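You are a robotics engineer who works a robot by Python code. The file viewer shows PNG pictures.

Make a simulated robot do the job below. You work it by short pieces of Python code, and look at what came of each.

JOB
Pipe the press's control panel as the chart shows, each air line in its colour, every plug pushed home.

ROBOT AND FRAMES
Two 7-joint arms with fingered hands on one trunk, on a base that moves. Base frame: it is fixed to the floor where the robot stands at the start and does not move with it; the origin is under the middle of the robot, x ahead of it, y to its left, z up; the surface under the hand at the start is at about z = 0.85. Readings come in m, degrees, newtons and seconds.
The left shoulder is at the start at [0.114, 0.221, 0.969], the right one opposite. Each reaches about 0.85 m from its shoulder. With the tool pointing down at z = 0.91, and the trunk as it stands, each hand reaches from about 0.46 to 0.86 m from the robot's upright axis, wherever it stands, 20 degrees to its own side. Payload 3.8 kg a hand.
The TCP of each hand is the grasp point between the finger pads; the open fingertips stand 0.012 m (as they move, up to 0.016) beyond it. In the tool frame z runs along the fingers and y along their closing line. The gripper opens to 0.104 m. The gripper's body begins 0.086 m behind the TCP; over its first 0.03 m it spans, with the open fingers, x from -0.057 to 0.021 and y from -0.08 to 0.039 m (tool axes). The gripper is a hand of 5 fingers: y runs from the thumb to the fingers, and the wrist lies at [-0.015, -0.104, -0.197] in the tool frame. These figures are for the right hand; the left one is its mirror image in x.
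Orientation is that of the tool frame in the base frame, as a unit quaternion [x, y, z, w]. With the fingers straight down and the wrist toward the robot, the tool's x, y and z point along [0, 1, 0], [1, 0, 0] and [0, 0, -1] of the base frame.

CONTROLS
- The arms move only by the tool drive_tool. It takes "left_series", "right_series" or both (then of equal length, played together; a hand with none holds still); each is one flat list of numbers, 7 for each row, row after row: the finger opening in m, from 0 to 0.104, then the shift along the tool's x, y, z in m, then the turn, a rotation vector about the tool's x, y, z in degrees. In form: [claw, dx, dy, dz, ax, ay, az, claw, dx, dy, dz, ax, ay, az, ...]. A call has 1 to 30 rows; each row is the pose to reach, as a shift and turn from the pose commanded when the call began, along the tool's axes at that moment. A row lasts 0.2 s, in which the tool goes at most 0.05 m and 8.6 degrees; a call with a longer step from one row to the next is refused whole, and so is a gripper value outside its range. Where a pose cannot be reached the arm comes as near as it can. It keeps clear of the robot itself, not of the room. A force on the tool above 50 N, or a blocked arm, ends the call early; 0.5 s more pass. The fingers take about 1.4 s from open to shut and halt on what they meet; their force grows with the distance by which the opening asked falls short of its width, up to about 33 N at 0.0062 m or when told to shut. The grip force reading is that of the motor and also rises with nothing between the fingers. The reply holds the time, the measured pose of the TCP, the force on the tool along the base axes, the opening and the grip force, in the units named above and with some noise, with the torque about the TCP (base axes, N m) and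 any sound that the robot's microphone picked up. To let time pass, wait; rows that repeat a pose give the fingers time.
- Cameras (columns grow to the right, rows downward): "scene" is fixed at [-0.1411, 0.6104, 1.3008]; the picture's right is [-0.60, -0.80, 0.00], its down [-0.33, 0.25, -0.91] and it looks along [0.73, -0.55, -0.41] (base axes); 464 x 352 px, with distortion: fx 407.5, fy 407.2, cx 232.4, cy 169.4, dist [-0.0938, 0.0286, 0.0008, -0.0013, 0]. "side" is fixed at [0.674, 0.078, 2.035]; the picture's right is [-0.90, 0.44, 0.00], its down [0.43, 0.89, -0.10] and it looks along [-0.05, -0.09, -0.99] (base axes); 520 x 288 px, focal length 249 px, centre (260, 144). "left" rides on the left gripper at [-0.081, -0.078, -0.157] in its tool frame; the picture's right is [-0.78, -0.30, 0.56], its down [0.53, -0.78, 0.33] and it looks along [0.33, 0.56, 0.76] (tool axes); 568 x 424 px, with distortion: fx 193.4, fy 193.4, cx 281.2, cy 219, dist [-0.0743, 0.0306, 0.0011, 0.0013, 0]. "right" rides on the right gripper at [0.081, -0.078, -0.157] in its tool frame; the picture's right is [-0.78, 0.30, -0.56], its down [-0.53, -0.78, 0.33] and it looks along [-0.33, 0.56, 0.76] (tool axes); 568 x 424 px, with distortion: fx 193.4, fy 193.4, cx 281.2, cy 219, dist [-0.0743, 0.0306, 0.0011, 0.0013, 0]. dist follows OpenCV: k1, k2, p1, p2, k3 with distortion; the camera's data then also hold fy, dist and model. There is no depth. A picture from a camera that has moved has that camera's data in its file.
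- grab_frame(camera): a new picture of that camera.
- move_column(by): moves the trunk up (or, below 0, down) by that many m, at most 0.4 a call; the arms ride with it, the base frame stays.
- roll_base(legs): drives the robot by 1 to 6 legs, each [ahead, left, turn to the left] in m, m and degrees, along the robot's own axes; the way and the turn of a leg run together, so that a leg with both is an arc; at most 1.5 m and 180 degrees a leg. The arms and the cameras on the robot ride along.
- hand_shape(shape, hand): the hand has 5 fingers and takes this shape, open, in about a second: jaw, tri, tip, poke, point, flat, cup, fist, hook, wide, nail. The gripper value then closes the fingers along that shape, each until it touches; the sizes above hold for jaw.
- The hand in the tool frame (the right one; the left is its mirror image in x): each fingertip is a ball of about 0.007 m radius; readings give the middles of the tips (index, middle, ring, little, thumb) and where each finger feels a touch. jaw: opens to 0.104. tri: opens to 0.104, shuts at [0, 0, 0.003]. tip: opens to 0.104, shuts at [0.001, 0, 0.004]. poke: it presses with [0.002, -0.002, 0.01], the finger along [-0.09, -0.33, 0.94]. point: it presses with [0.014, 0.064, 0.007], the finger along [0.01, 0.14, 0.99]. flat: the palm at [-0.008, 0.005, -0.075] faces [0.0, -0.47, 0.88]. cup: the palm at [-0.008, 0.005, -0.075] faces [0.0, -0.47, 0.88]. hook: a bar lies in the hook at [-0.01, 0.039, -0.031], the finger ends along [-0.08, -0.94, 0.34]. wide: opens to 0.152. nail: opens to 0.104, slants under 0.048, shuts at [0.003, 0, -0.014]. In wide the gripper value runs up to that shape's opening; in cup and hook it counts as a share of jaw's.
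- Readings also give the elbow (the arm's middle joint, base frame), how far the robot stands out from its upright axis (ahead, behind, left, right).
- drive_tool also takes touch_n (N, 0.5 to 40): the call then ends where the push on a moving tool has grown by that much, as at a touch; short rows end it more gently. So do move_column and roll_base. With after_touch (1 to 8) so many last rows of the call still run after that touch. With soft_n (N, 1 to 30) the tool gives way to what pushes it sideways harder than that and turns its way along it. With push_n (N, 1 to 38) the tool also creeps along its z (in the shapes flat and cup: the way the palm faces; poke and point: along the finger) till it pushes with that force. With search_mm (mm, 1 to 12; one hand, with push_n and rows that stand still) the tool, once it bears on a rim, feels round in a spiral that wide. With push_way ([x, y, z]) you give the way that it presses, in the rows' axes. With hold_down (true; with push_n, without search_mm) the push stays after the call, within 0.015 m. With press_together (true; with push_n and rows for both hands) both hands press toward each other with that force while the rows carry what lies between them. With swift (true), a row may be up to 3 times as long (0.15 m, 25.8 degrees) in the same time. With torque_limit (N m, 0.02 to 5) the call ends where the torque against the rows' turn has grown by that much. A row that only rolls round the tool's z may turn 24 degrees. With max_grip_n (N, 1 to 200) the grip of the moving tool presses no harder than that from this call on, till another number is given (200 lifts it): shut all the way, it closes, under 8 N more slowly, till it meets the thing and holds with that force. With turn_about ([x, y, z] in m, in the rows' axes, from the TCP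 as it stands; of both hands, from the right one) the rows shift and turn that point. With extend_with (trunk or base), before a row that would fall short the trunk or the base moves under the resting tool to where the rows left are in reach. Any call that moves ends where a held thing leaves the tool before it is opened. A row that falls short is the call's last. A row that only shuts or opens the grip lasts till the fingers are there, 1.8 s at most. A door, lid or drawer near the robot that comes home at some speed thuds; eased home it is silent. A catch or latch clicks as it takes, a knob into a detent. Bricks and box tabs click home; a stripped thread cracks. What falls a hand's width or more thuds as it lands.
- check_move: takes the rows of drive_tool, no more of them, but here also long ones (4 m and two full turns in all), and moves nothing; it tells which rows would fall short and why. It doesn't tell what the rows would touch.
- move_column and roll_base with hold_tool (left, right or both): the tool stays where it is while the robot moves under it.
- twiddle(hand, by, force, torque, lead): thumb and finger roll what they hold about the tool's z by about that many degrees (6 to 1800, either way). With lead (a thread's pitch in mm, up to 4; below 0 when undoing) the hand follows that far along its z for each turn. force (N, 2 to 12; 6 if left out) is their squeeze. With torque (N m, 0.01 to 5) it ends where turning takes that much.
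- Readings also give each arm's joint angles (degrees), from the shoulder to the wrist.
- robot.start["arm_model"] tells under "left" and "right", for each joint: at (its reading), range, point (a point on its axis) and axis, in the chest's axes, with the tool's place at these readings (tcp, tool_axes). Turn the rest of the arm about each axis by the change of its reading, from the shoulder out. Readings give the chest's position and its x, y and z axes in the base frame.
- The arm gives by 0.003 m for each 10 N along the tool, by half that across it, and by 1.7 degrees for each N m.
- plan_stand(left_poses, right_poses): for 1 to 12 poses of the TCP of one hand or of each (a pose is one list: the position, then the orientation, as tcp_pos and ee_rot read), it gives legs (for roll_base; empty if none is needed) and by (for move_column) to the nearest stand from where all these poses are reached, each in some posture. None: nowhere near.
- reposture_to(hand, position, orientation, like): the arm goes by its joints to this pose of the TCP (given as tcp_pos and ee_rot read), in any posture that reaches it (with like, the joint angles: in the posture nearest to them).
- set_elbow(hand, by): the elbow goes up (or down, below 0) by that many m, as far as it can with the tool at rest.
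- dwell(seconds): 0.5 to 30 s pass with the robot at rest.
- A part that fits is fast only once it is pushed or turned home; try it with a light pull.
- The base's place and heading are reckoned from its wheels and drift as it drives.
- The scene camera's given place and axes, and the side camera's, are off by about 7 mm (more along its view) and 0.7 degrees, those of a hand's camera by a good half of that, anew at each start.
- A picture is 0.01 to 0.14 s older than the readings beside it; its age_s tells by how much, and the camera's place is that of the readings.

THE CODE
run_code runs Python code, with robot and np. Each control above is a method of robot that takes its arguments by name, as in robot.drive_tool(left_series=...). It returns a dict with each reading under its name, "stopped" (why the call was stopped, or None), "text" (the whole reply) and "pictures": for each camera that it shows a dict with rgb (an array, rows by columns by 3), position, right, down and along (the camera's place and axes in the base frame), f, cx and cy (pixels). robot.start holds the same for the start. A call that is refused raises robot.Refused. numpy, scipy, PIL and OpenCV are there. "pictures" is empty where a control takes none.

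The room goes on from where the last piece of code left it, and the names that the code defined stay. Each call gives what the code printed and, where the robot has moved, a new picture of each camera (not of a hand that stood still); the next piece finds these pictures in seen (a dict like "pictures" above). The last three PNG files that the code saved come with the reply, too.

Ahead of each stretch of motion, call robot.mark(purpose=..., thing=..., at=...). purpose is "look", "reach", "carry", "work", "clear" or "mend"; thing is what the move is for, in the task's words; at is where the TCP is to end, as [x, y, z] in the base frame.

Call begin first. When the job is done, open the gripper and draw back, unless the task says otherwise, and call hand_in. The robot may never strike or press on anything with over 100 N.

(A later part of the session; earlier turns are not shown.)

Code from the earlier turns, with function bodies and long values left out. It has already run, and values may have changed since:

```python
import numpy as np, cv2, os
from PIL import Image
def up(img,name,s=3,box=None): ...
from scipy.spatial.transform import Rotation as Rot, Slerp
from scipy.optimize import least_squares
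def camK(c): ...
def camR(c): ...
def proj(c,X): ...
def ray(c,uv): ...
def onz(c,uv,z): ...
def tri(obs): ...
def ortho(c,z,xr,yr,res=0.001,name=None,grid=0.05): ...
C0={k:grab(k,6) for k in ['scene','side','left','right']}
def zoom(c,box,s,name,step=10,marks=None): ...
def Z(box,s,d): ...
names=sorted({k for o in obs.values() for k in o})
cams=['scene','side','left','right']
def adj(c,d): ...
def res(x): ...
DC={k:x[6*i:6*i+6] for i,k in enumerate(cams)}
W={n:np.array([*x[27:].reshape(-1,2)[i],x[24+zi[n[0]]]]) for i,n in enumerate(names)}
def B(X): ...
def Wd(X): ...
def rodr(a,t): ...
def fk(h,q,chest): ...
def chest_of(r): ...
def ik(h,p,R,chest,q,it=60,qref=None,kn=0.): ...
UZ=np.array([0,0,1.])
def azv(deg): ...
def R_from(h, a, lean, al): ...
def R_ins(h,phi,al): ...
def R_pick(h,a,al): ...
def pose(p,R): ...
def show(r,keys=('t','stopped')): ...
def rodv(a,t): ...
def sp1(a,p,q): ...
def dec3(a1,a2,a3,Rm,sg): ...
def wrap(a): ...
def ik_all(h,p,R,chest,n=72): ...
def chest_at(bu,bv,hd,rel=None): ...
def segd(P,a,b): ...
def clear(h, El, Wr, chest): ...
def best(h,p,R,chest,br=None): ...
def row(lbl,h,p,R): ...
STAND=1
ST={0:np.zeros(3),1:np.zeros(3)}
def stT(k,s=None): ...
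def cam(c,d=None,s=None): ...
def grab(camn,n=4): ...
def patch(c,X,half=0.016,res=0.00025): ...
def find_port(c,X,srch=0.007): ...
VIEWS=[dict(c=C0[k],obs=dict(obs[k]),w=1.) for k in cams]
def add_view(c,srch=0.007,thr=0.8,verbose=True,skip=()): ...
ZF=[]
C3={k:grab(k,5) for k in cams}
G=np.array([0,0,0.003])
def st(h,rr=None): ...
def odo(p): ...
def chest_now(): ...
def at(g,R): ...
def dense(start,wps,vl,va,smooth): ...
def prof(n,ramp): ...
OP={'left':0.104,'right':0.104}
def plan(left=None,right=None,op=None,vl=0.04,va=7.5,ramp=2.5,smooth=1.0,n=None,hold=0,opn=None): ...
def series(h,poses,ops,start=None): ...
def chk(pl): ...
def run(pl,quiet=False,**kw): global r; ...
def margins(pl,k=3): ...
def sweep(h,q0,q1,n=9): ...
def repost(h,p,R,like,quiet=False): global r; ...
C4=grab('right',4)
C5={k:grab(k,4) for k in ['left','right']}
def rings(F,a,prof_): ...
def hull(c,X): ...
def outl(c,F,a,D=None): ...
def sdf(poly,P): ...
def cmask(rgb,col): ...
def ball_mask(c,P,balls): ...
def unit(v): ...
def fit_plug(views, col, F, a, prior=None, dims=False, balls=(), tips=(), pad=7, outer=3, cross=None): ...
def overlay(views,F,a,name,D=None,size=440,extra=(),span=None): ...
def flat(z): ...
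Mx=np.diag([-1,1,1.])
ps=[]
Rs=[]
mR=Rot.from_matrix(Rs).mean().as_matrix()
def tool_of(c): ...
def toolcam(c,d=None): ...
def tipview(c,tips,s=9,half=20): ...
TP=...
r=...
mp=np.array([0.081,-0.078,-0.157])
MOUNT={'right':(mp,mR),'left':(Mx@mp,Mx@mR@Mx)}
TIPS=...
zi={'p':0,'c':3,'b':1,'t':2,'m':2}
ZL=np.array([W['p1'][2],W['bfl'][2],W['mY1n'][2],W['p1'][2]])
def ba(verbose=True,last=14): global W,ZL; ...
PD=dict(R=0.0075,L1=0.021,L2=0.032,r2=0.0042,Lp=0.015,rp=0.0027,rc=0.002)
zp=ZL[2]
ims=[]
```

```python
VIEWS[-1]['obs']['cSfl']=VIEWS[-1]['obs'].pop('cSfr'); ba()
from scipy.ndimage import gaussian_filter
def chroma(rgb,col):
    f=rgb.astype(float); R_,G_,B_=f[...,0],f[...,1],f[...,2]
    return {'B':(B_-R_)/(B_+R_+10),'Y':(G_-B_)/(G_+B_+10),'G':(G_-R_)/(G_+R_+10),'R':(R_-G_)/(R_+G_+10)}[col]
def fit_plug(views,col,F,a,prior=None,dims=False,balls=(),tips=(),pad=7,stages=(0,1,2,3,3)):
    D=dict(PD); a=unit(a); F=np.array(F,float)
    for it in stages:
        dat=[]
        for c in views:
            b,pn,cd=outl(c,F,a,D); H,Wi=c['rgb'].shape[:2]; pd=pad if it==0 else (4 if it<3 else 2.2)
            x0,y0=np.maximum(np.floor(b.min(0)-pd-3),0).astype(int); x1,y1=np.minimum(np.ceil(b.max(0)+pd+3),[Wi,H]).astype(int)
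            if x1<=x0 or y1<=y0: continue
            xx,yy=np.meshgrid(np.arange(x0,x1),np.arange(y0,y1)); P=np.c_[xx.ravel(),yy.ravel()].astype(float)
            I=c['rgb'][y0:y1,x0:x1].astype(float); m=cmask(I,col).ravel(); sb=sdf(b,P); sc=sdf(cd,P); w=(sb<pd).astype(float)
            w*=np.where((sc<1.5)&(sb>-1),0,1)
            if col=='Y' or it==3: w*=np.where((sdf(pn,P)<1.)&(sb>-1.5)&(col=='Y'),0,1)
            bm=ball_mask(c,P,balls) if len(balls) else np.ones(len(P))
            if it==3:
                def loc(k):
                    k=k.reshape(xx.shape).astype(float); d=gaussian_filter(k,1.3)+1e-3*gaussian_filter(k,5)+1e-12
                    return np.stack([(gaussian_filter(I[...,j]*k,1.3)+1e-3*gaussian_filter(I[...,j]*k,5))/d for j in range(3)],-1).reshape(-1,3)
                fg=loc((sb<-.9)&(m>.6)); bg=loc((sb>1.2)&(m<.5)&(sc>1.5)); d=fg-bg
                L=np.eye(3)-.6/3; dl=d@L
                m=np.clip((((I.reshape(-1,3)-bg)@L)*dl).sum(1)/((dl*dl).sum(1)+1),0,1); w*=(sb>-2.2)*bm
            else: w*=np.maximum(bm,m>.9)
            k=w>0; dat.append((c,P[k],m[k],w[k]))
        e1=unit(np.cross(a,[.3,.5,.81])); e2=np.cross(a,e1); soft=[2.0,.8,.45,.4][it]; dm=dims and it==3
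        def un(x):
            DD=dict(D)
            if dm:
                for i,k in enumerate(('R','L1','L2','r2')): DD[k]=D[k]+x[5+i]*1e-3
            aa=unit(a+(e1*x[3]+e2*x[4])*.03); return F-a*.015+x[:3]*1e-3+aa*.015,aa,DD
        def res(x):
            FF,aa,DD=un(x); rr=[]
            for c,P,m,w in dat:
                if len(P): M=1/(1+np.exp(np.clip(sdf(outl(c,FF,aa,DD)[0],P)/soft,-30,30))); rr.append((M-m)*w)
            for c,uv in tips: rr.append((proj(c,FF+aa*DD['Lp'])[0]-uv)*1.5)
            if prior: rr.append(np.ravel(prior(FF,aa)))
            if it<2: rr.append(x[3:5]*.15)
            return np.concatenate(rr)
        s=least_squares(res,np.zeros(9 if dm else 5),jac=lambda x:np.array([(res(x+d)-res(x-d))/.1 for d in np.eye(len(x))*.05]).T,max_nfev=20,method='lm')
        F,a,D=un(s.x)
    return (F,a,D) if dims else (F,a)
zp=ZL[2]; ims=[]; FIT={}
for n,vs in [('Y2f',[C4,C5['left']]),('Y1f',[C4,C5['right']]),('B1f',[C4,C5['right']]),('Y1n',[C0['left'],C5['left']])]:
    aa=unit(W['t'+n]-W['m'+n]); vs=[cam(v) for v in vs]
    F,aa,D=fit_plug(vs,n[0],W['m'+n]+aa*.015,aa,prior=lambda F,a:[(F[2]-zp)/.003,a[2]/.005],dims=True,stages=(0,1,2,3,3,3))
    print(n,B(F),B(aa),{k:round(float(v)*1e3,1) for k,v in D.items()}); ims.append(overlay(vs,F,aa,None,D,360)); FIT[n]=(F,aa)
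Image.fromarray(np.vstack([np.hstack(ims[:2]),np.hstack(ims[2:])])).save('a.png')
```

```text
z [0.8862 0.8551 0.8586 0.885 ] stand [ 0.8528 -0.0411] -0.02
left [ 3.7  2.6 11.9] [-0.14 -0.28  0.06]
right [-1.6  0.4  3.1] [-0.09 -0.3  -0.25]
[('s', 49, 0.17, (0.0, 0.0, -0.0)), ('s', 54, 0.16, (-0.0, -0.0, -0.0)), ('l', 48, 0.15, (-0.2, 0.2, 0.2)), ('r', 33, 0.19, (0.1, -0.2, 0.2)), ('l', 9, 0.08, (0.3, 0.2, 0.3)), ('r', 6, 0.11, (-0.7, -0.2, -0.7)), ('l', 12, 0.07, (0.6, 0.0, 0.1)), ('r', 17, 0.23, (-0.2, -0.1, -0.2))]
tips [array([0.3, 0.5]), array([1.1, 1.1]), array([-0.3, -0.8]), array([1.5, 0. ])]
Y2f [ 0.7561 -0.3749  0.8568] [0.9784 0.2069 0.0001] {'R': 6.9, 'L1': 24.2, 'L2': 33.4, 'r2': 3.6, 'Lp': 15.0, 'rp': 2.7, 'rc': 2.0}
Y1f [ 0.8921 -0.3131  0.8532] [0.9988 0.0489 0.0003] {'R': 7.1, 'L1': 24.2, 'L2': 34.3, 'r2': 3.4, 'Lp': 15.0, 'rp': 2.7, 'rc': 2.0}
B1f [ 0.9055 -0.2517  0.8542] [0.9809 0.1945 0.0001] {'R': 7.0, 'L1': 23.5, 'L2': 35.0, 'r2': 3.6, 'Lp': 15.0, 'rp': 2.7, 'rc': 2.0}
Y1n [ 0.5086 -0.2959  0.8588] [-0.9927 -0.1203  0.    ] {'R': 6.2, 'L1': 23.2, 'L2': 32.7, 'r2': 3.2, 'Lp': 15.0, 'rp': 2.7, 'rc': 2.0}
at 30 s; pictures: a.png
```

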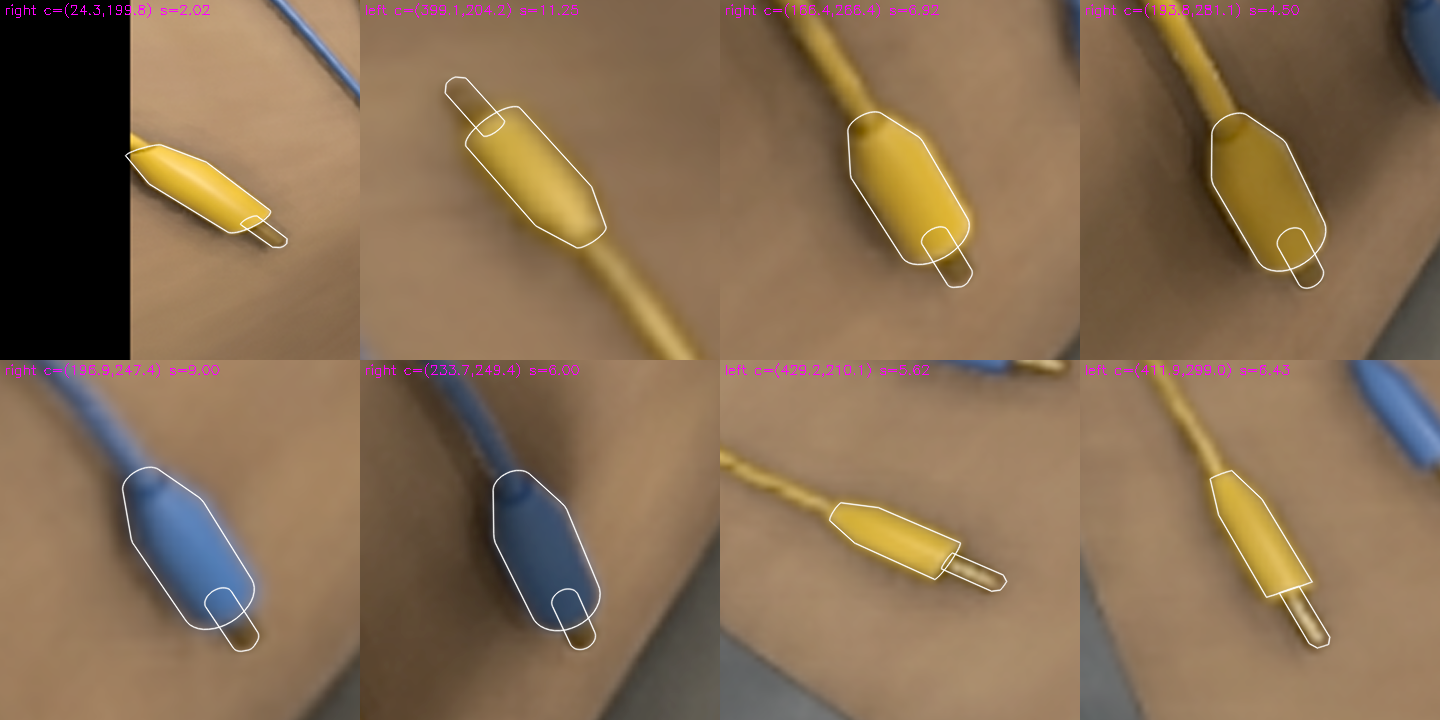

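```python
PD=dict(R=0.007,L1=0.024,L2=0.034,r2=0.0035,Lp=0.0145,rp=0.0027,rc=0.002)
OFF={'left':np.zeros(3),'right':np.zeros(3)}
def st(h,rr=None):
    rr=rr or r; Rz,t=stT(STAND); return Rz@np.array(rr[h+'_tcp_pos'])+t+OFF[h], Rz@Rot.from_quat(rr[h+'_ee_rot']).as_matrix()
def look(h,n=3):
    c=grab(h,n)
    if h in OFF:
        d=tool_of(c)[0]-st(h)[0]+OFF[h]
        if np.linalg.norm(d)<.006: OFF[h]=d
        else: print('big offset',h,d)
    return c
look('right',1); look('left',1); print(OFF)
SG=0.017; ZP=0.8572
vs=[cam(C4),cam(C5['right'])]
F,a=fit_plug(vs,'B',*FIT['B1f'],prior=flat(0.856),stages=(2,3,3)); print(B(F),B(a))
Rp=R_pick('right',a,45); g=F-a*SG; g[2]=ZP
pl=plan(right=[at(g+UZ*0.008,Rp)],op={'right':0.034},vl=0.015,ramp=2); run(pl)
C6=look('right')
F2,a2=fit_plug([cam(C6)],'B',F,a,prior=flat(ZP)); print(B(F2),B(a2))
F3,a3=fit_plug(vs+[cam(C6)],'B',F2,a2,prior=lambda F,a:[a[2]/.005],stages=(2,3,3)); print(B(F3),B(a3))
p,R=st('right'); overlay([cam(C6)],F2,a2,'a.png',size=800,span=45,extra=[p+R@G]);
```

```text
{'left': array([-0.001 , -0.0007, -0.0003]), 'right': array([ 0.0007, -0.0024, -0.0012])}
[ 0.903  -0.2536  0.856 ] [0.9796 0.2008 0.0002]
t 31.4 stopped None chest [0.1538, 0.0077, 1.1544] [0.8609, 0.4893, -0.1394] base [0.1431, 0.0048, 29.7]
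left: B[ 0.5497 -0.0575  1.0648] F[0.6, -0.2, 0.4] op 0.0494 ff 0.0 q[85.0, 27.2, -66.1, 128.2, 50.9, -82.9, 103.1] elb B[0.378 0.352 1.097]
right: B[ 0.8844 -0.2572  0.8672] F[-0.9, 0.3, 0.5] op 0.0337 ff 0.1 q[66.8, 52.1, -57.7, 54.8, 120.9, -53.1, -126.8] elb B[ 0.453 -0.417  1.06 ]
EXTRA ["right joints allow a turn about the tool's z of: [360.0, -100.0]"]
right miss [ 0.8 -2.7 -1.3] 0.46
[ 0.9075 -0.2501  0.8572] [ 0.9779  0.2089 -0.0001]
[ 0.8995 -0.2556  0.8594] [ 0.9719  0.2355 -0.0011]
at 31 s; pictures: scene, right, side, a.png
```

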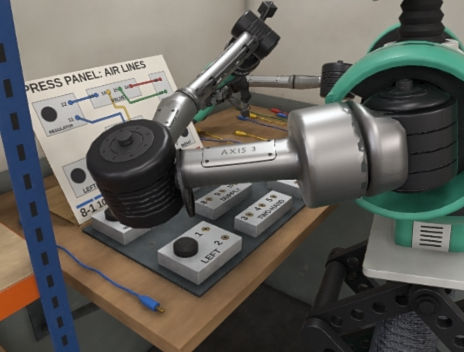

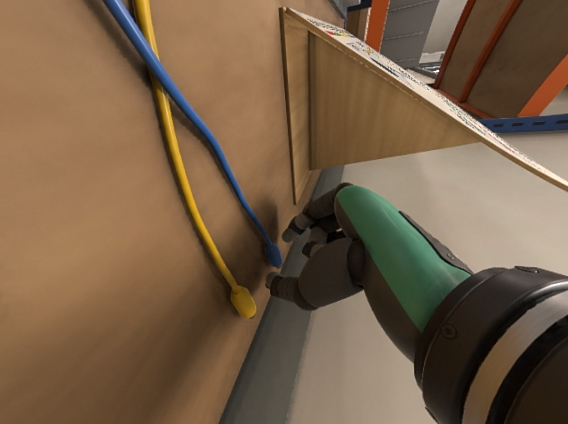

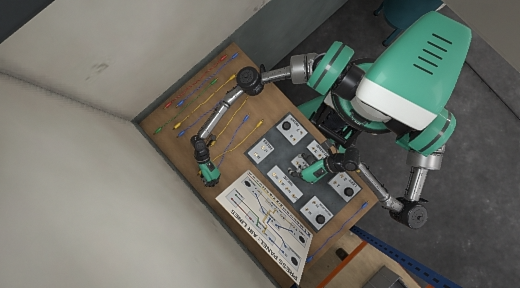

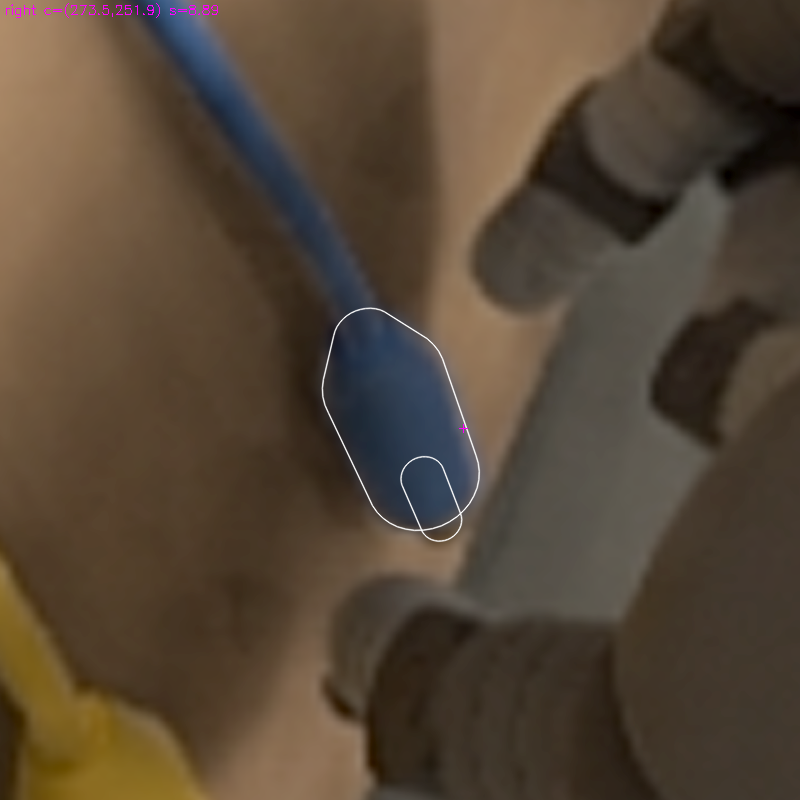

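```python
print(B(W['mB1f']))
F=Wd([0.9025,-0.2535,ZP]); a=unit(Wd([0.976,0.215,0])); g=F-a*SG
p,R=st('right'); print('now',B(p+R@G),'to',B(g))
tg=at(g+UZ*.005,Rp)[0]
ps=[(p+(tg-p)*.5,R),(tg,R)]+[(tg-UZ*.001*i,R) for i in range(1,11)]
run(({'right':ps},{'right':[0.034]*len(ps)}),touch_n=2.0)
C7=look('right'); p,R=st('right'); print('pinch at',B(p+R@G),r['right_fingertips'],[B(p+R@np.array(r['right_fingertips'][i])) for i in (0,4)])
```

```text
[ 0.8888 -0.2536  0.8586]
now [ 0.8877 -0.2563  0.8667] to [ 0.8859 -0.2572  0.8572]
t 33.4 stopped stopped in row 8 (right hand): the force on the tool changed by as much as was asked; the commanded pose now lies on the row's line, as far along as the tool got chest [0.1537, 0.0077, 1.1544] [0.8609, 0.4893, -0.1393] base [0.1431, 0.0048, 29.7]
left: B[ 0.5496 -0.0575  1.0647] F[0.0, 0.4, -0.6] op 0.0494 ff 0.1 q[85.0, 27.2, -66.1, 128.2, 50.9, -82.9, 103.1] elb B[0.378 0.352 1.097]
right: B[ 0.8811 -0.2577  0.8614] F[0.2, 0.6, 0.9] op 0.0337 ff 0.1 q[65.8, 52.1, -57.2, 54.7, 121.3, -52.8, -127.7] elb B[ 0.455 -0.416  1.056]
EXTRA ["right joints allow a turn about the tool's z of: [360.0, -100.0]", "stopped in row 8 (right hand): the force on the tool changed by as much as was asked; the commanded pose now lies on the row's line, as far along as the tool got"]
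right miss [-1.5  0.3  8.7] 0.19
pinch at [ 0.8844 -0.2576  0.8593] [[-0.0002, 0.0237, 0.0036], [-0.0088, -0.004, -0.0465], [-0.0243, -0.0068, -0.0548], [-0.0374, -0.0074, -0.0628], [0.0007, -0.0255, 0.0026]] [array([ 0.88  , -0.2343,  0.859 ]), array([ 0.8888, -0.2828,  0.8592])]
at 33 s; pictures: scene, right, side
```

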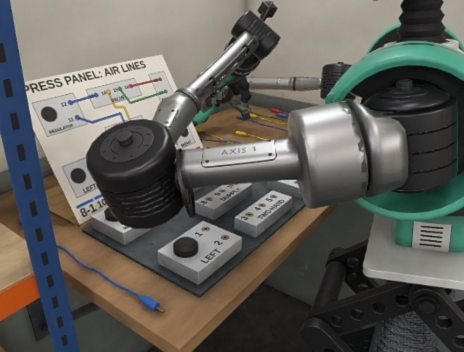

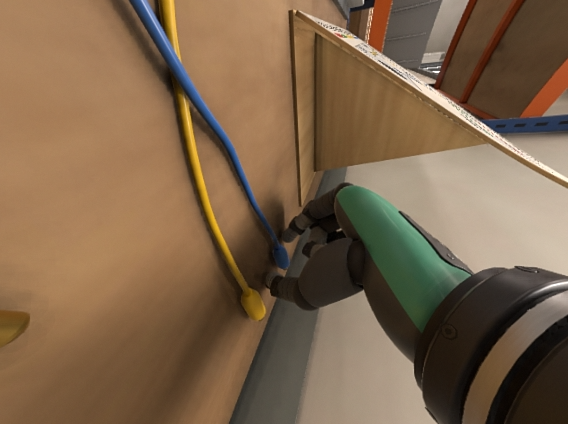

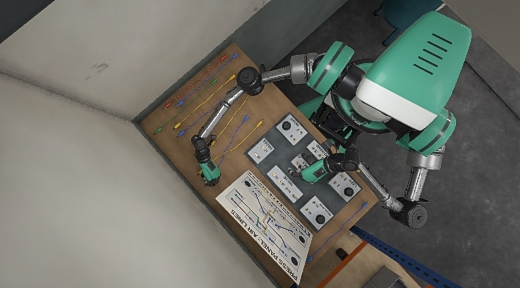

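```python
def grip(h,o,rows=1,**kw):
    global r
    r=robot.drive_tool(**{h+'_series':[o,0,0,0,0,0,0]*rows},**kw); OP[h]=o; show(r)
    print('tips',r[h+'_fingertips'][0],r[h+'_fingertips'][4],[l for l in r['text'].split('\n') if 'touch' in l])
grip('right',0.0,max_grip_n=25)
C8=look('right'); zoom(C8,(240,210,330,300),9,'a.png');
```

```text
t 34.1 stopped None chest [0.1536, 0.0078, 1.1544] [0.8609, 0.4893, -0.1393] base [0.1431, 0.0048, 29.7]
left: B[ 0.5496 -0.0573  1.0648] F[-0.2, 0.0, 0.5] op 0.0494 ff 0.0 q[85.0, 27.2, -66.1, 128.2, 50.9, -82.9, 103.1] elb B[0.378 0.352 1.097]
right: B[ 0.8812 -0.2576  0.8615] F[-0.2, 1.4, 1.2] op 0.0173 ff 0.1 q[65.8, 52.0, -57.2, 54.7, 121.3, -52.8, -127.7] elb B[ 0.455 -0.416  1.056]
EXTRA ["right joints allow a turn about the tool's z of: [360.0, -100.0]"]
tips [-0.0001, 0.017, 0.0048] [-0.0005, -0.0169, 0.0034] ['right_touch: [[0.0033, 0.0192, 0.0122], -, -, -, -]']
at 35 s; pictures: scene, right, side, a.png
```

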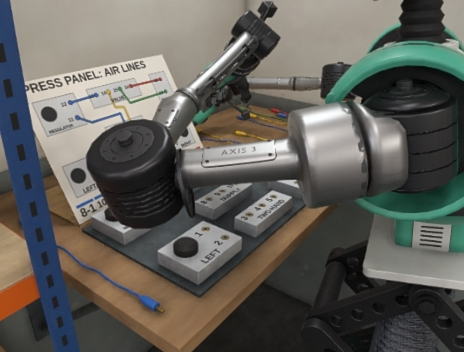

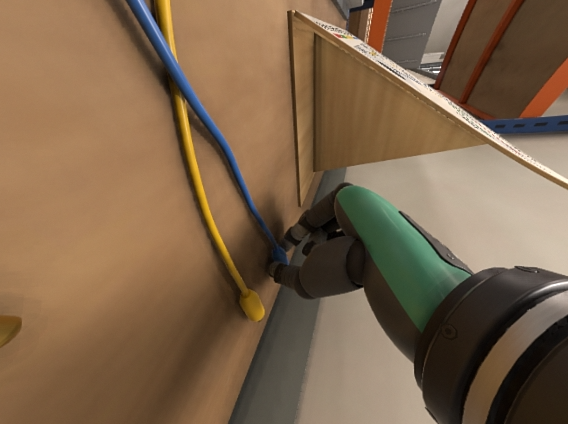

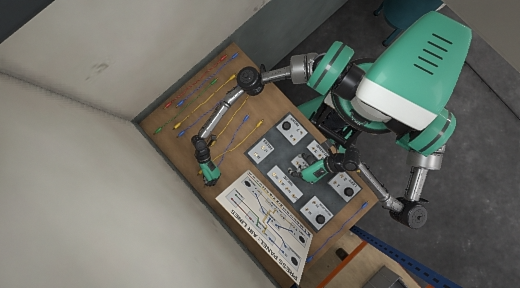

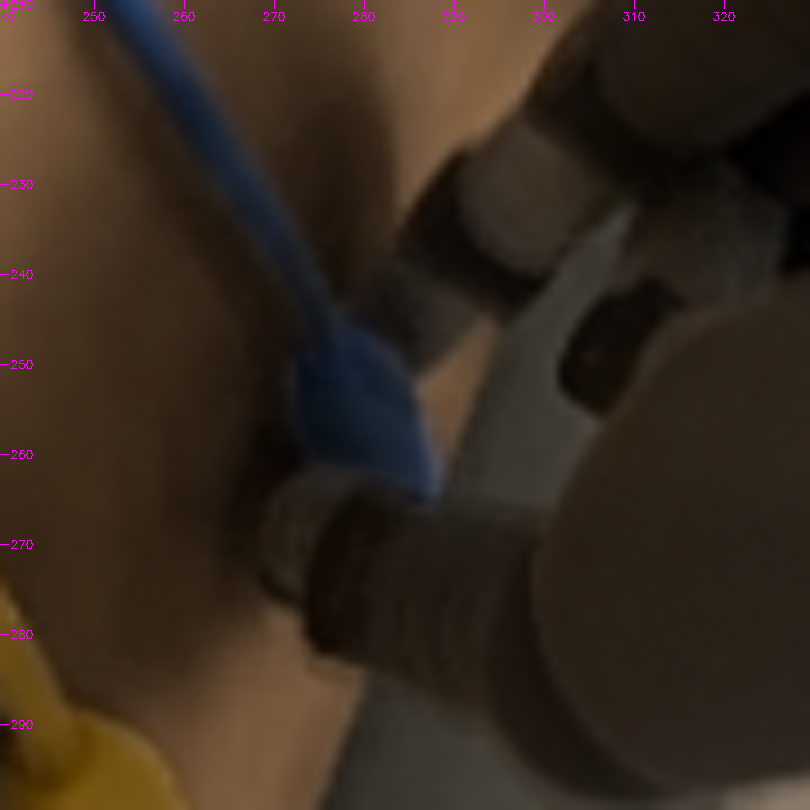

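```python
def show(r):
    s=[]
    for h in ('left','right'):
        s.append(f"{h}: B{B(st(h,r)[0]).round(4)} F{B(r[h+'_force']).round(1)} op {r[h+'_opening']} ff {r[h+'_finger_force']} q{[round(x) for x in r[h+'_joint angles']]} elb{B(r[h+'_elbow']).round(2)}"+(f" touch {r[h+'_touch']}" if h+'_touch' in r else ''))
    print('t',r['t'],'STOPPED '+r['stopped'] if r['stopped'] else ''); print('\n'.join(s))
    std=('t:','left_','right_','trunk travel','robot x','stands out','chest ','stopped in','left joints allow','right joints allow')
    ex=[l for l in r['text'].split('\n') if not l.startswith(std)]
    if ex: print('EXTRA',ex)
r=robot.dwell(seconds=0.5); show(r); print(r['right_fingertips'])
robot.mark(purpose='carry',thing='blue air line (12-13)',at=odo(Wd([0.57,-0.2,1.36])))
p,R=st('right')
if r['right_finger_force']>10:
    run(plan(right=[(p+UZ*.04-a*.01,R)],vl=0.012,ramp=2))
    C9=look('right'); zoom(C9,(240,210,330,300),9,'a.png')
```

```text
t 35.0 
left: B[ 0.5491 -0.0581  1.0645] F[0.4 0.4 0.6] op 0.0494 ff 0.1 q[85, 27, -66, 128, 51, -83, 103] elb[0.38 0.35 1.1 ]
right: B[ 0.885  -0.2587  0.8621] F[-0.9  0.8  2.7] op 0.0064 ff 23.7 q[66, 52, -57, 55, 121, -53, -128] elb[ 0.45 -0.42  1.06] touch [[0.0015, 0.0057, 0.0041], None, None, None, [0.0011, -0.0071, 0.0027]]
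[[0.0013, 0.0099, 0.0038], [-0.0093, -0.004, -0.0509], [-0.0254, -0.0073, -0.0586], [-0.0361, -0.0083, -0.0645], [0.0, -0.0122, 0.0016]]
t 36.6 
left: B[ 0.5494 -0.0581  1.0645] F[-0.   0.9 -0.2] op 0.0494 ff 0.0 q[85, 27, -66, 128, 51, -83, 103] elb[0.38 0.35 1.1 ]
right: B[ 0.8757 -0.2593  0.8994] F[-0.7  0.  -1. ] op 0.0063 ff 10.7 q[67, 57, -57, 62, 119, -54, -121] elb[ 0.44 -0.44  1.07] touch [[0.0019, 0.005, 0.0048], None, None, None, [0.0017, -0.0082, 0.0036]]
right miss [ 0.4  1.6 -2.7] 0.2
at 37 s; pictures: scene, right, side, a.png
```

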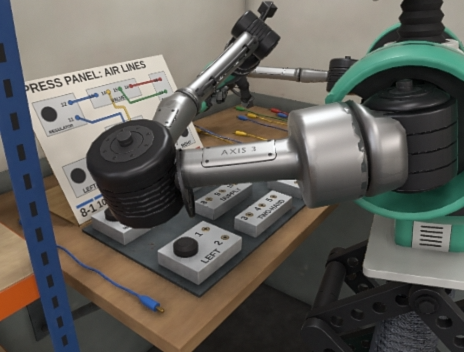

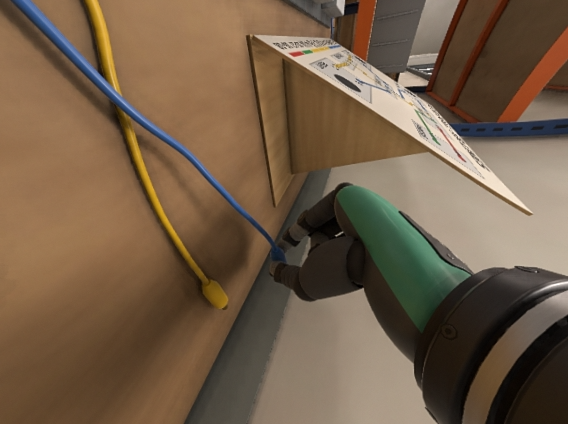

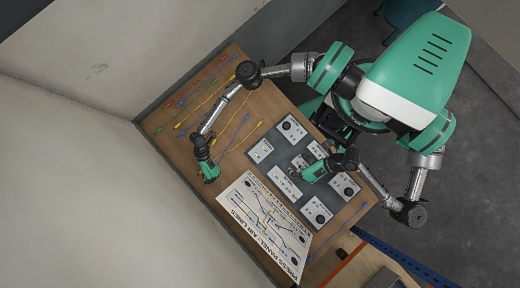

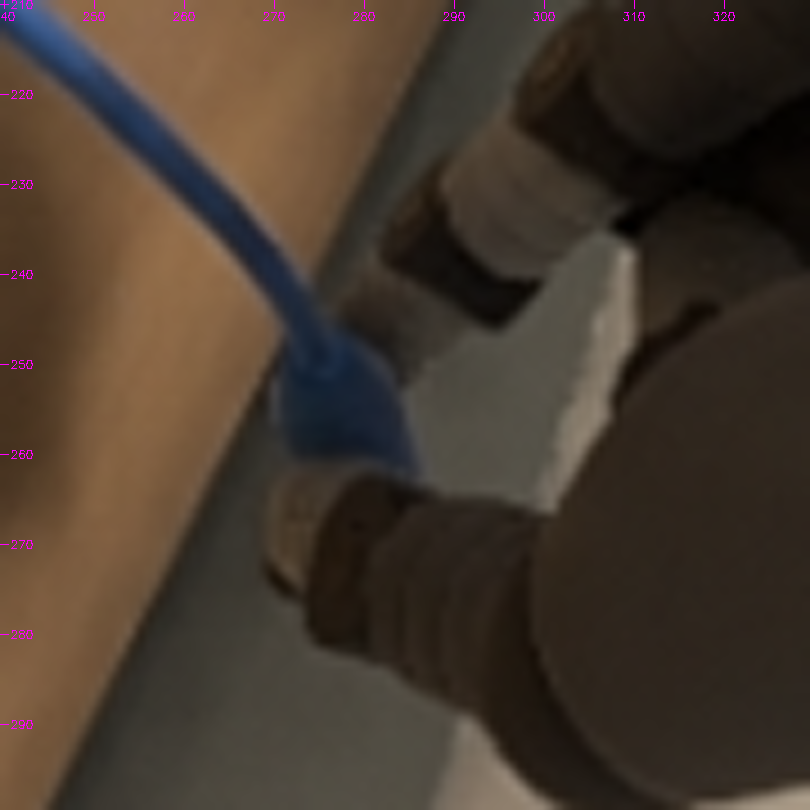

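```python
def rot(axis,deg): return Rot.from_rotvec(unit(axis)*np.radians(deg)).as_matrix()
p,R=st('right')
for pitch,yaw in [(0,0),(25,0),(45,0),(25,-30),(45,-30),(0,-30)]:
    Rh=rot(UZ,yaw)@rot(np.cross(a,UZ),pitch)@R
    sl=Slerp([0,1],Rot.from_matrix([R,Rh]))
    wps=[(Wd([0.80,-0.28,1.04]),sl(.2).as_matrix()),(Wd([0.68,-0.32,1.15]),sl(.5).as_matrix()),(Wd([0.60,-0.33,1.24]),sl(.8).as_matrix()),(Wd([0.59,-0.19,1.36]),Rh)]
    pl=plan(right=wps,vl=0.035,ramp=5); print(pitch,yaw); margins(pl); 
    print(robot.check_move(right_series=series('right',pl[0]['right'],pl[1]['right']))['text'].split('\n')[0], best('right',*wps[-1],chest_now(),-1))
```

```text
0 0
right [54, 52, 48, 39, 33, 32, 34, 33]
every row is in reach (np.float64(33.76963644235897), array([-16., 111.,  80., 100., 130., -79., -60.]), array([ 0.35, -0.49,  1.27]))
25 0
right [54, 54, 43, 31, 25, 21, 23, 24]
every row is in reach (np.float64(24.321181994767358), array([114.,  83., -45., 120., 113., -66., -63.]), array([ 0.35, -0.52,  1.19]))
45 0
right [54, 56, 40, 27, 18, 12, 10, 11]
every row is in reach (np.float64(11.017485456099003), array([-21.,  83.,  84., 133., 107., -44., -73.]), array([ 0.3 , -0.53,  1.14]))
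25 -30
right [55, 54, 36, 21, 11, 9, 14, 16]
every row is in reach (np.float64(16.67094782499592), array([145.,  72., -73., 127.,  83., -81., -26.]), array([ 0.36, -0.49,  1.24]))
45 -30
right [55, 52, 33, 16, 3, -99, 0, 2]
right hand would fall short: row 17, 18, 19, 20 (row 17: joint 4 at its end (1 is at the shoulder); short by 0.01 m and 1.0 degrees; another posture of the arm reaches the last pose; with extend_with the robot looks for a place from which the rows are in reach) (np.float64(2.7299558007988196), array([155.,  80., -88., 141.,  65., -70., -26.]), array([ 0.34, -0.51,  1.22]))
0 -30
right [55, 56, 42, 30, 24, 25, 32, 30]
every row is in reach (np.float64(30.86131113037934), array([-11., 116.,  79., 108., 108., -82., -25.]), array([ 0.34, -0.48,  1.29]))
at 37 s; pictures: scene, side
```

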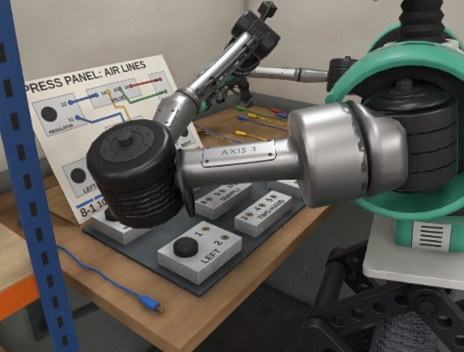

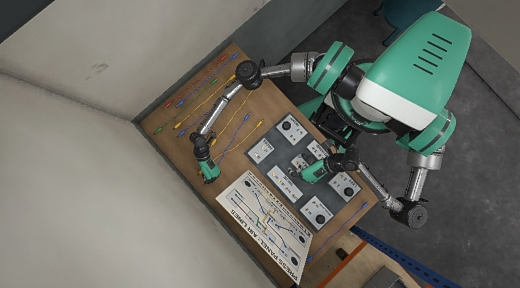

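```python
Rh=rot(UZ,-30)@R; sl=Slerp([0,1],Rot.from_matrix([R,Rh]))
wps=[(Wd([0.80,-0.28,1.04]),sl(.2).as_matrix()),(Wd([0.68,-0.32,1.15]),sl(.5).as_matrix()),(Wd([0.61,-0.32,1.25]),sl(.8).as_matrix()),(Wd([0.60,-0.18,1.36]),Rh)]
pl=plan(right=wps,vl=0.035,ramp=7,smooth=1.5); run(pl)
S=[grab('left',1)]
for i in range(3):
    r=robot.dwell(seconds=0.5); S.append(grab('left',1))
Image.fromarray(np.vstack([np.hstack([s['rgb'] for s in S[:2]]),np.hstack([s['rgb'] for s in S[2:]])])).save('a.png')
```

```text
t 41.7 
left: B[ 0.5496 -0.0581  1.0643] F[0.2 0.2 0. ] op 0.0494 ff 0.0 q[85, 27, -66, 128, 51, -83, 103] elb[0.38 0.35 1.1 ]
right: B[ 0.6007 -0.1807  1.3617] F[ 0.2  1.2 -0.3] op 0.007 ff 10.8 q[120, 53, -43, 106, 86, -104, -22] elb[ 0.45 -0.42  1.24] touch [[0.0014, 0.0062, 0.0051], None, None, None, [0.0017, -0.0085, 0.0043]]
right miss [ 0.7 -0.7  1.7] 0.13
at 46 s; pictures: scene, right, side, a.png
```

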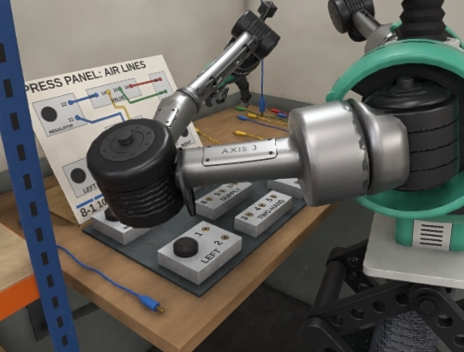

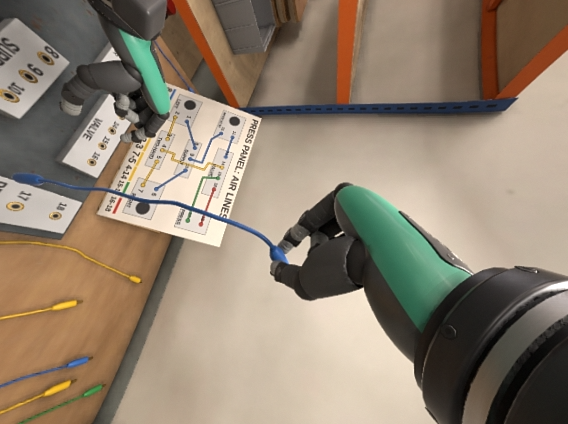

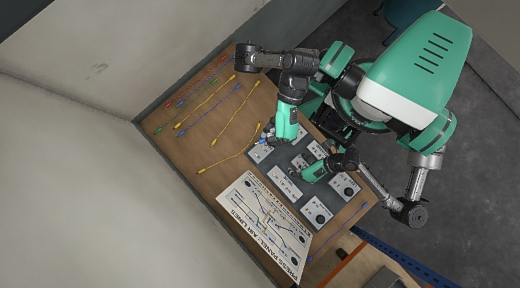

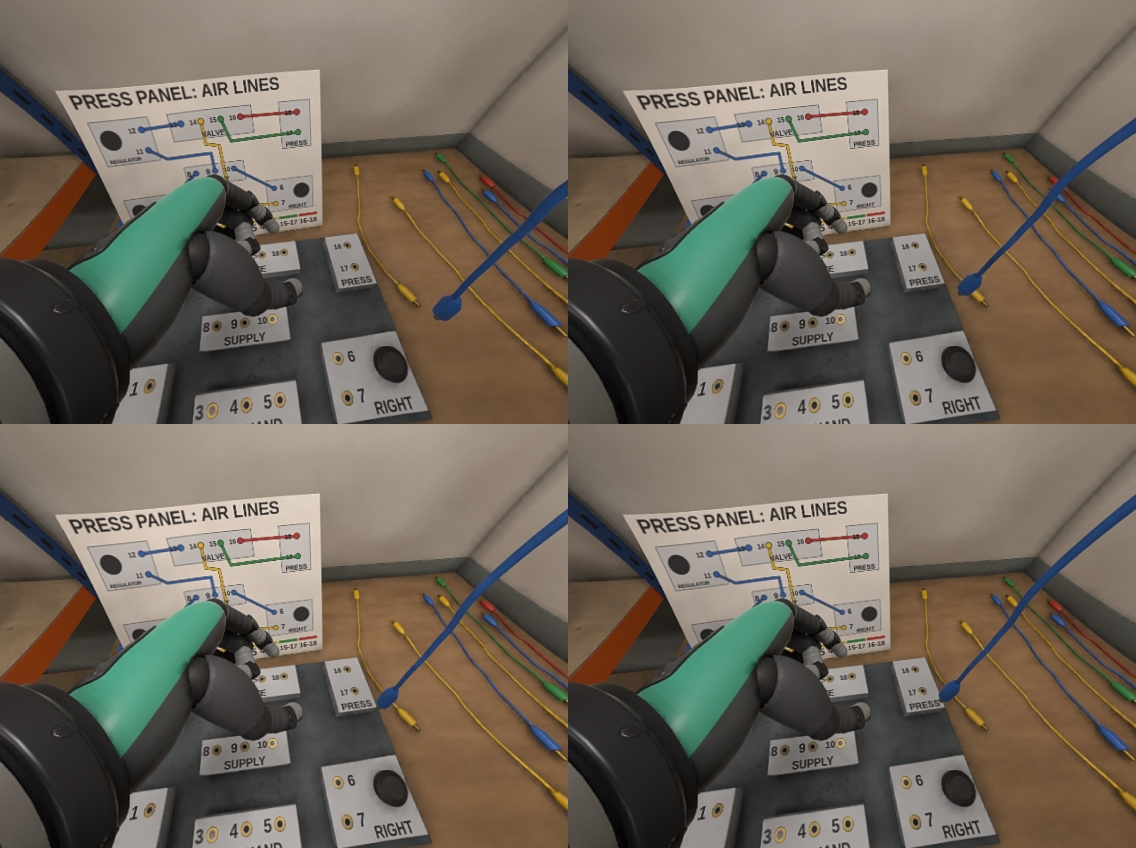

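```python
def blob(c,col,near,rad=70,er=3):
    m=(cmask(c['rgb'],col)>.5).astype(np.uint8); dt=cv2.distanceTransform(m,cv2.DIST_L2,5)
    yy,xx=np.mgrid[:m.shape[0],:m.shape[1]]; dt=dt*(np.hypot(xx-near[0],yy-near[1])<rad); dt=gaussian_filter(dt,1.)
    i,j=np.unravel_index(dt.argmax(),dt.shape); k=(dt>.75*dt.max())&(np.hypot(xx-j,yy-i)<12); w=(dt-.75*dt.max())*k
    return np.array([(xx*w).sum(),(yy*w).sum()])/w.sum(),dt.max()
for i in range(14):
    r=robot.dwell(seconds=0.5); c=grab('left',1); print(r['t'],blob(c,'B',(405,285),60))
```

```text
46.8 (array([378.3282, 263.4638]), np.float32(5.8862925))
47.3 (array([378.3072, 263.4856]), np.float32(5.8628616))
47.8 (array([378.3434, 263.4179]), np.float32(5.862861))
48.3 (array([378.4076, 263.3767]), np.float32(5.8862925))
48.8 (array([378.2982, 263.4664]), np.float32(5.862861))
49.3 (array([378.2958, 263.4725]), np.float32(5.8628063))
49.8 (array([378.3434, 263.4179]), np.float32(5.862861))
50.4 (array([376.9178, 262.9454]), np.float32(5.8462315))
51.2 (array([376.9944, 262.707 ]), np.float32(5.8564563))
51.7 (array([376.9944, 262.707 ]), np.float32(5.8564563))
52.2 (array([376.9886, 262.7195]), np.float32(5.8565087))
52.7 (array([376.9572, 262.7483]), np.float32(5.8564563))
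53.2 (array([376.9257, 262.7166]), np.float32(5.8571754))
53.7 (array([376.9572, 262.7483]), np.float32(5.8564563))
at 54 s; pictures: scene, side
```

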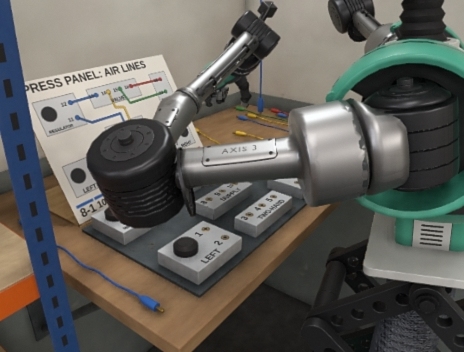

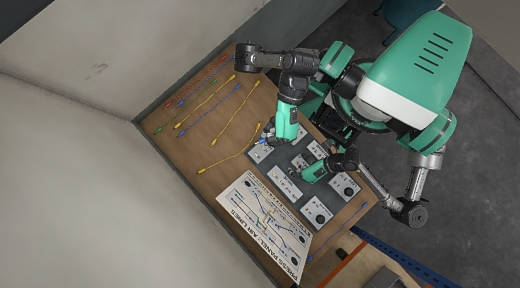

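```python
cl,cr,cs=look('left'),look('right'),grab('scene',5)
add_view(cr,0.004); 
X,e=tri([(cam(cl),blob(cl,'B',(377,263),20)[0]),(cam(cs),(262,104))]); print(B(X),e)
vs=[cam(cl),cam(cr),cam(cs)]
F,ah=fit_plug(vs,'B',X-UZ*.013,-UZ,stages=(0,1,2,3,3)); print(B(F),B(ah))
overlay(vs,F,ah,'a.png');
```

```text
right  8:(-0.0,-0.9|0.91) 9:(-0.0,-0.9|0.91) 10:(0.4,-0.8|0.86) 15:(-0.2,-1.1|0.81) 16:(-0.4,-1.2|0.83) 17:(-0.1,-1.3|0.95) 18:(-0.2,-1.3|0.92)
[ 0.5358 -0.1601  1.0373] [array([1.942 , 1.7079]), array([-1.0637, -0.0413])]
[ 0.5403 -0.163   1.0175] [ 0.0213 -0.0534 -0.9983]
at 54 s; pictures: a.png
```

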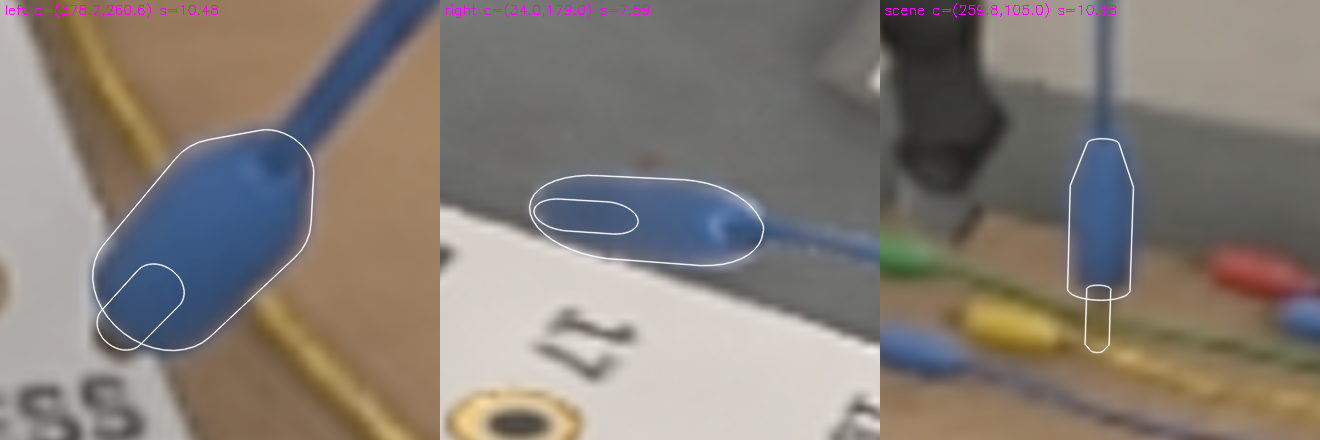

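```python
G=np.array([0,-0.0005,0.0025])
def R_hang(h,a,phi,al):
    l=azv(phi); l=unit(l-a*(l@a)); return R_from(h,a,l,al)
ah=unit(ah*.5-UZ*.5)
RL=R_hang('left',ah,105,35); g=F-ah*SG
robot.mark(purpose='reach',thing='blue air line, hanging plug',at=odo(g))
pl=plan(left=[at(g+azv(105)*.04,RL),at(g,RL)],op={'left':0.036},vl=0.02,ramp=3,opn=3); chk(pl); run(pl)
cl,cr,cs=look('left'),look('right'),grab('scene',5)
def balls_of(h):
    p,R=st(h); t=np.array(r[h+'_fingertips']); 
    return [(p+R@t[0],.008),(p+R@t[4],.0095),(p+R@(t[4]+[0,-.006,-.009]),.0115),(p+R@(t[4]+[0,-.012,-.02]),.012),(p+R@(t[0]+[0,.004,-.01]),.008)]
vs=[cam(cl),cam(cr)]
F2,a2=fit_plug(vs,'B',F,ah,balls=balls_of('left'),stages=(1,2,3,3),prior=lambda F_,a_:(a_-ah)/.05); p,R=st('left'); print(B(F2),B(a2),'grip pt in tool',R.T@(F2-a2*SG-p))
overlay(vs+[cam(cs)],F2,a2,'a.png',span=35,extra=[p+R@G]);
```

```text
rows 9 every row is in reach
left fingertips at the last pose, as now bent (base frame): [[0.592, 0.023, 1.034], [0.542, 0.035, 1.069], [0.53, 0.049, 1.066], [0.522, 0.059, 1.065], [0.537, -0.011, 1.034]]
t 55.8 
left: B[ 0.5395 -0.1609  1.0362] F[1.1 0.3 0.4] op 0.0344 ff 0.0 q[86, 6, -76, 119, 37, -90, 118] elb[0.42 0.25 1.09]
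right: B[ 0.6009 -0.1791  1.3606] F[-0.1  0.3 -0.4] op 0.0067 ff 11.5 q[120, 53, -43, 106, 86, -105, -22] elb[ 0.45 -0.43  1.24] touch [[0.0014, 0.0059, 0.0052], None, None, None, [0.0018, -0.0071, 0.0039]]
left miss [-0.7  0.1 -0.3] 0.31
[ 0.5457 -0.1613  1.0031] [-0.0013 -0.0361 -0.9993] grip pt in tool [0.007  0.0068 0.0127]
at 56 s; pictures: scene, left, side, a.png
```

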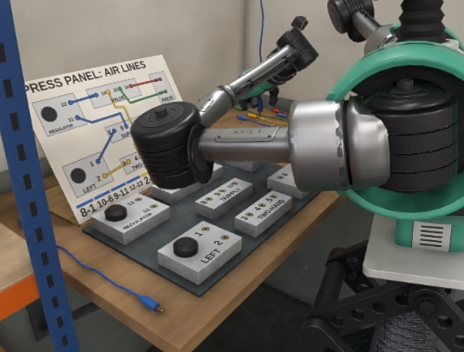

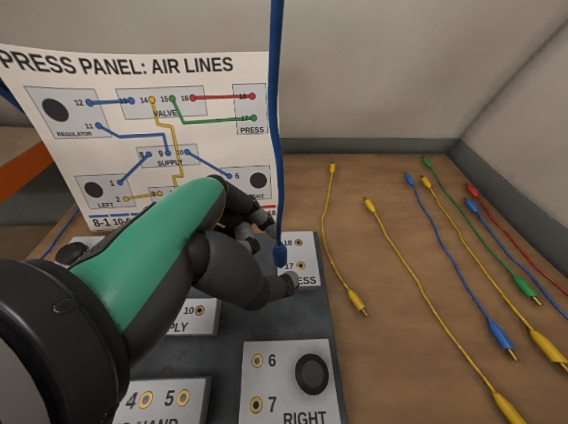

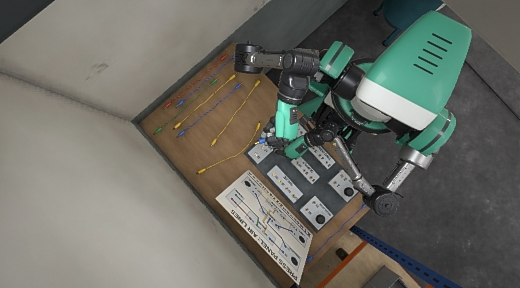

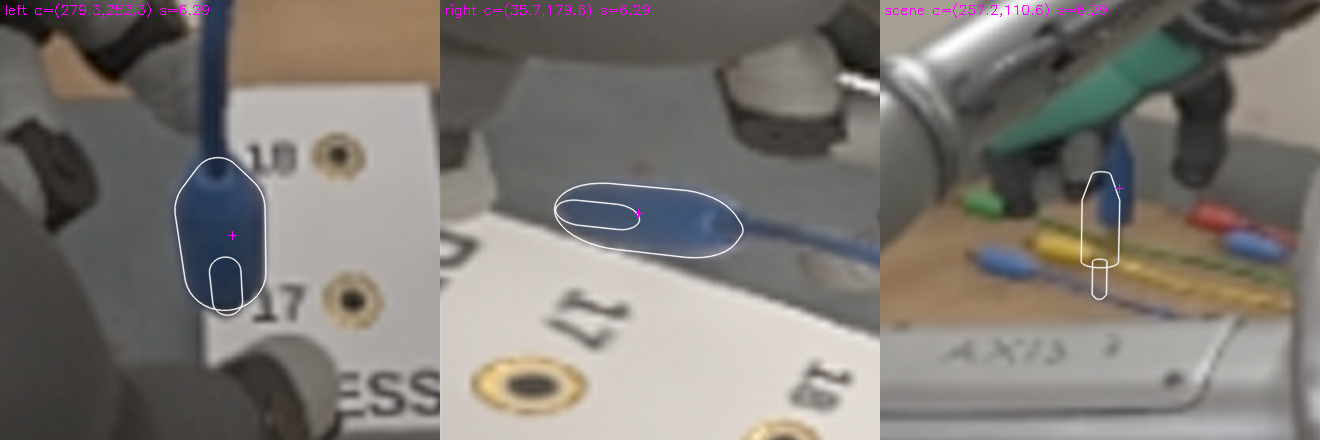

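```python
cl,cr,cs=look('left'),look('right'),grab('scene',5)
vs=[cam(cl),cam(cr),cam(cs)]
F2,a2=fit_plug(vs[:1],'B',F,ah,balls=balls_of('left'),stages=(0,1,2,3,3),prior=lambda F_,a_:np.r_[(a_-ah)/.03,(F_[2]-F[2])/.0003]); p,R=st('left'); print(B(F2),B(a2),'grip pt in tool',R.T@(F2-a2*SG-p), 'world',B(F2-a2*SG-p-R@G))
overlay(vs,F2,a2,'a.png',span=35,extra=[p+R@G]);
```

```text
[ 0.5396 -0.1608  1.0175] [ 0.0229 -0.0294 -0.9993] grip pt in tool [ 0.0002  0.0006 -0.0002] world [0.0006 0.0019 0.0021]
at 56 s; pictures: a.png
```

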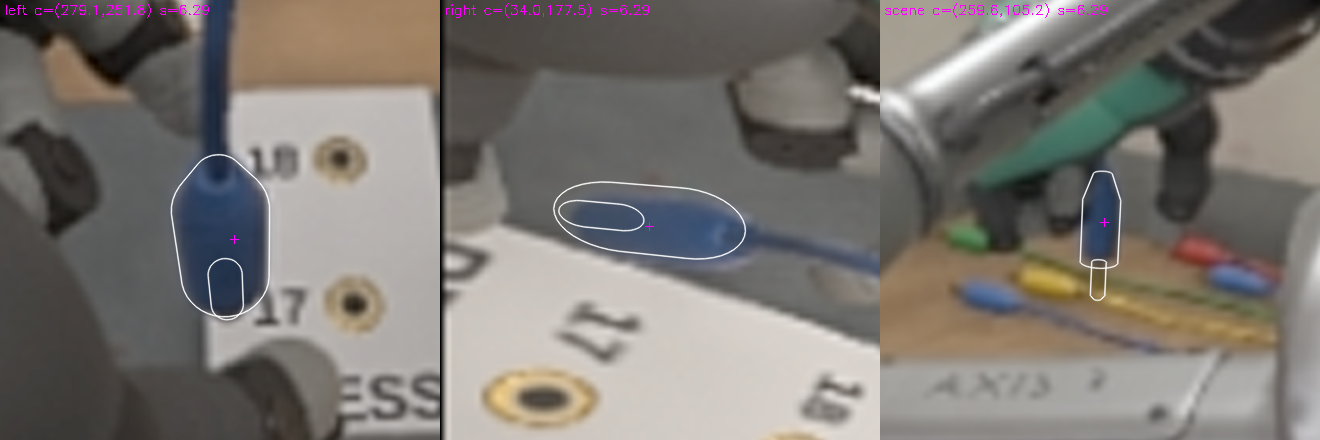

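```python
grip('left',0.0,rows=5,max_grip_n=25)
cl,cr,cs=look('left'),look('right'),grab('scene',5)
vs=[cam(cl),cam(cr),cam(cs)]
F3,a3=fit_plug(vs[:1],'B',F2,a2,balls=balls_of('left'),stages=(1,2,3,3),prior=lambda F_,a_:np.r_[(a_-a2)/.05,(F_[2]-F[2])/.0005]); p,R=st('left'); print(B(F3),B(a3),'grip pt in tool',R.T@(F3-a3*SG-p),R.T@a3)
overlay(vs,F3,a3,'a.png',span=30,extra=[p+R@G]);
```

```text
t 58.3 STOPPED stopped in row 5 (left hand): the held thing left the tool; the commanded pose is now the measured one
left: B[ 0.5389 -0.1606  1.0363] F[ 0.2  0.2 -0.2] op 0.0 ff 25.1 q[86, 6, -76, 119, 37, -90, 118] elb[0.42 0.25 1.09]
right: B[ 0.6009 -0.1791  1.3605] F[-0.2  0.1 -0.4] op 0.0067 ff 11.1 q[120, 53, -43, 106, 86, -105, -22] elb[ 0.45 -0.43  1.24] touch [[0.0009, 0.0063, 0.0046], None, None, None, [0.0007, -0.0072, 0.0038]]
tips [-0.0022, 0.0025, 0.0035] [0.0051, -0.0027, 0.0017] ['right_touch: [[0.0009, 0.0063, 0.0046], -, -, -, [0.0007, -0.0072, 0.0038]]']
[ 0.5592 -0.1539  1.0175] [ 0.0229 -0.0294 -0.9993] grip pt in tool [0.0027 0.0215 0.0009] [0.5648 0.0114 0.8251]
at 59 s; pictures: scene, left, side, a.png
```

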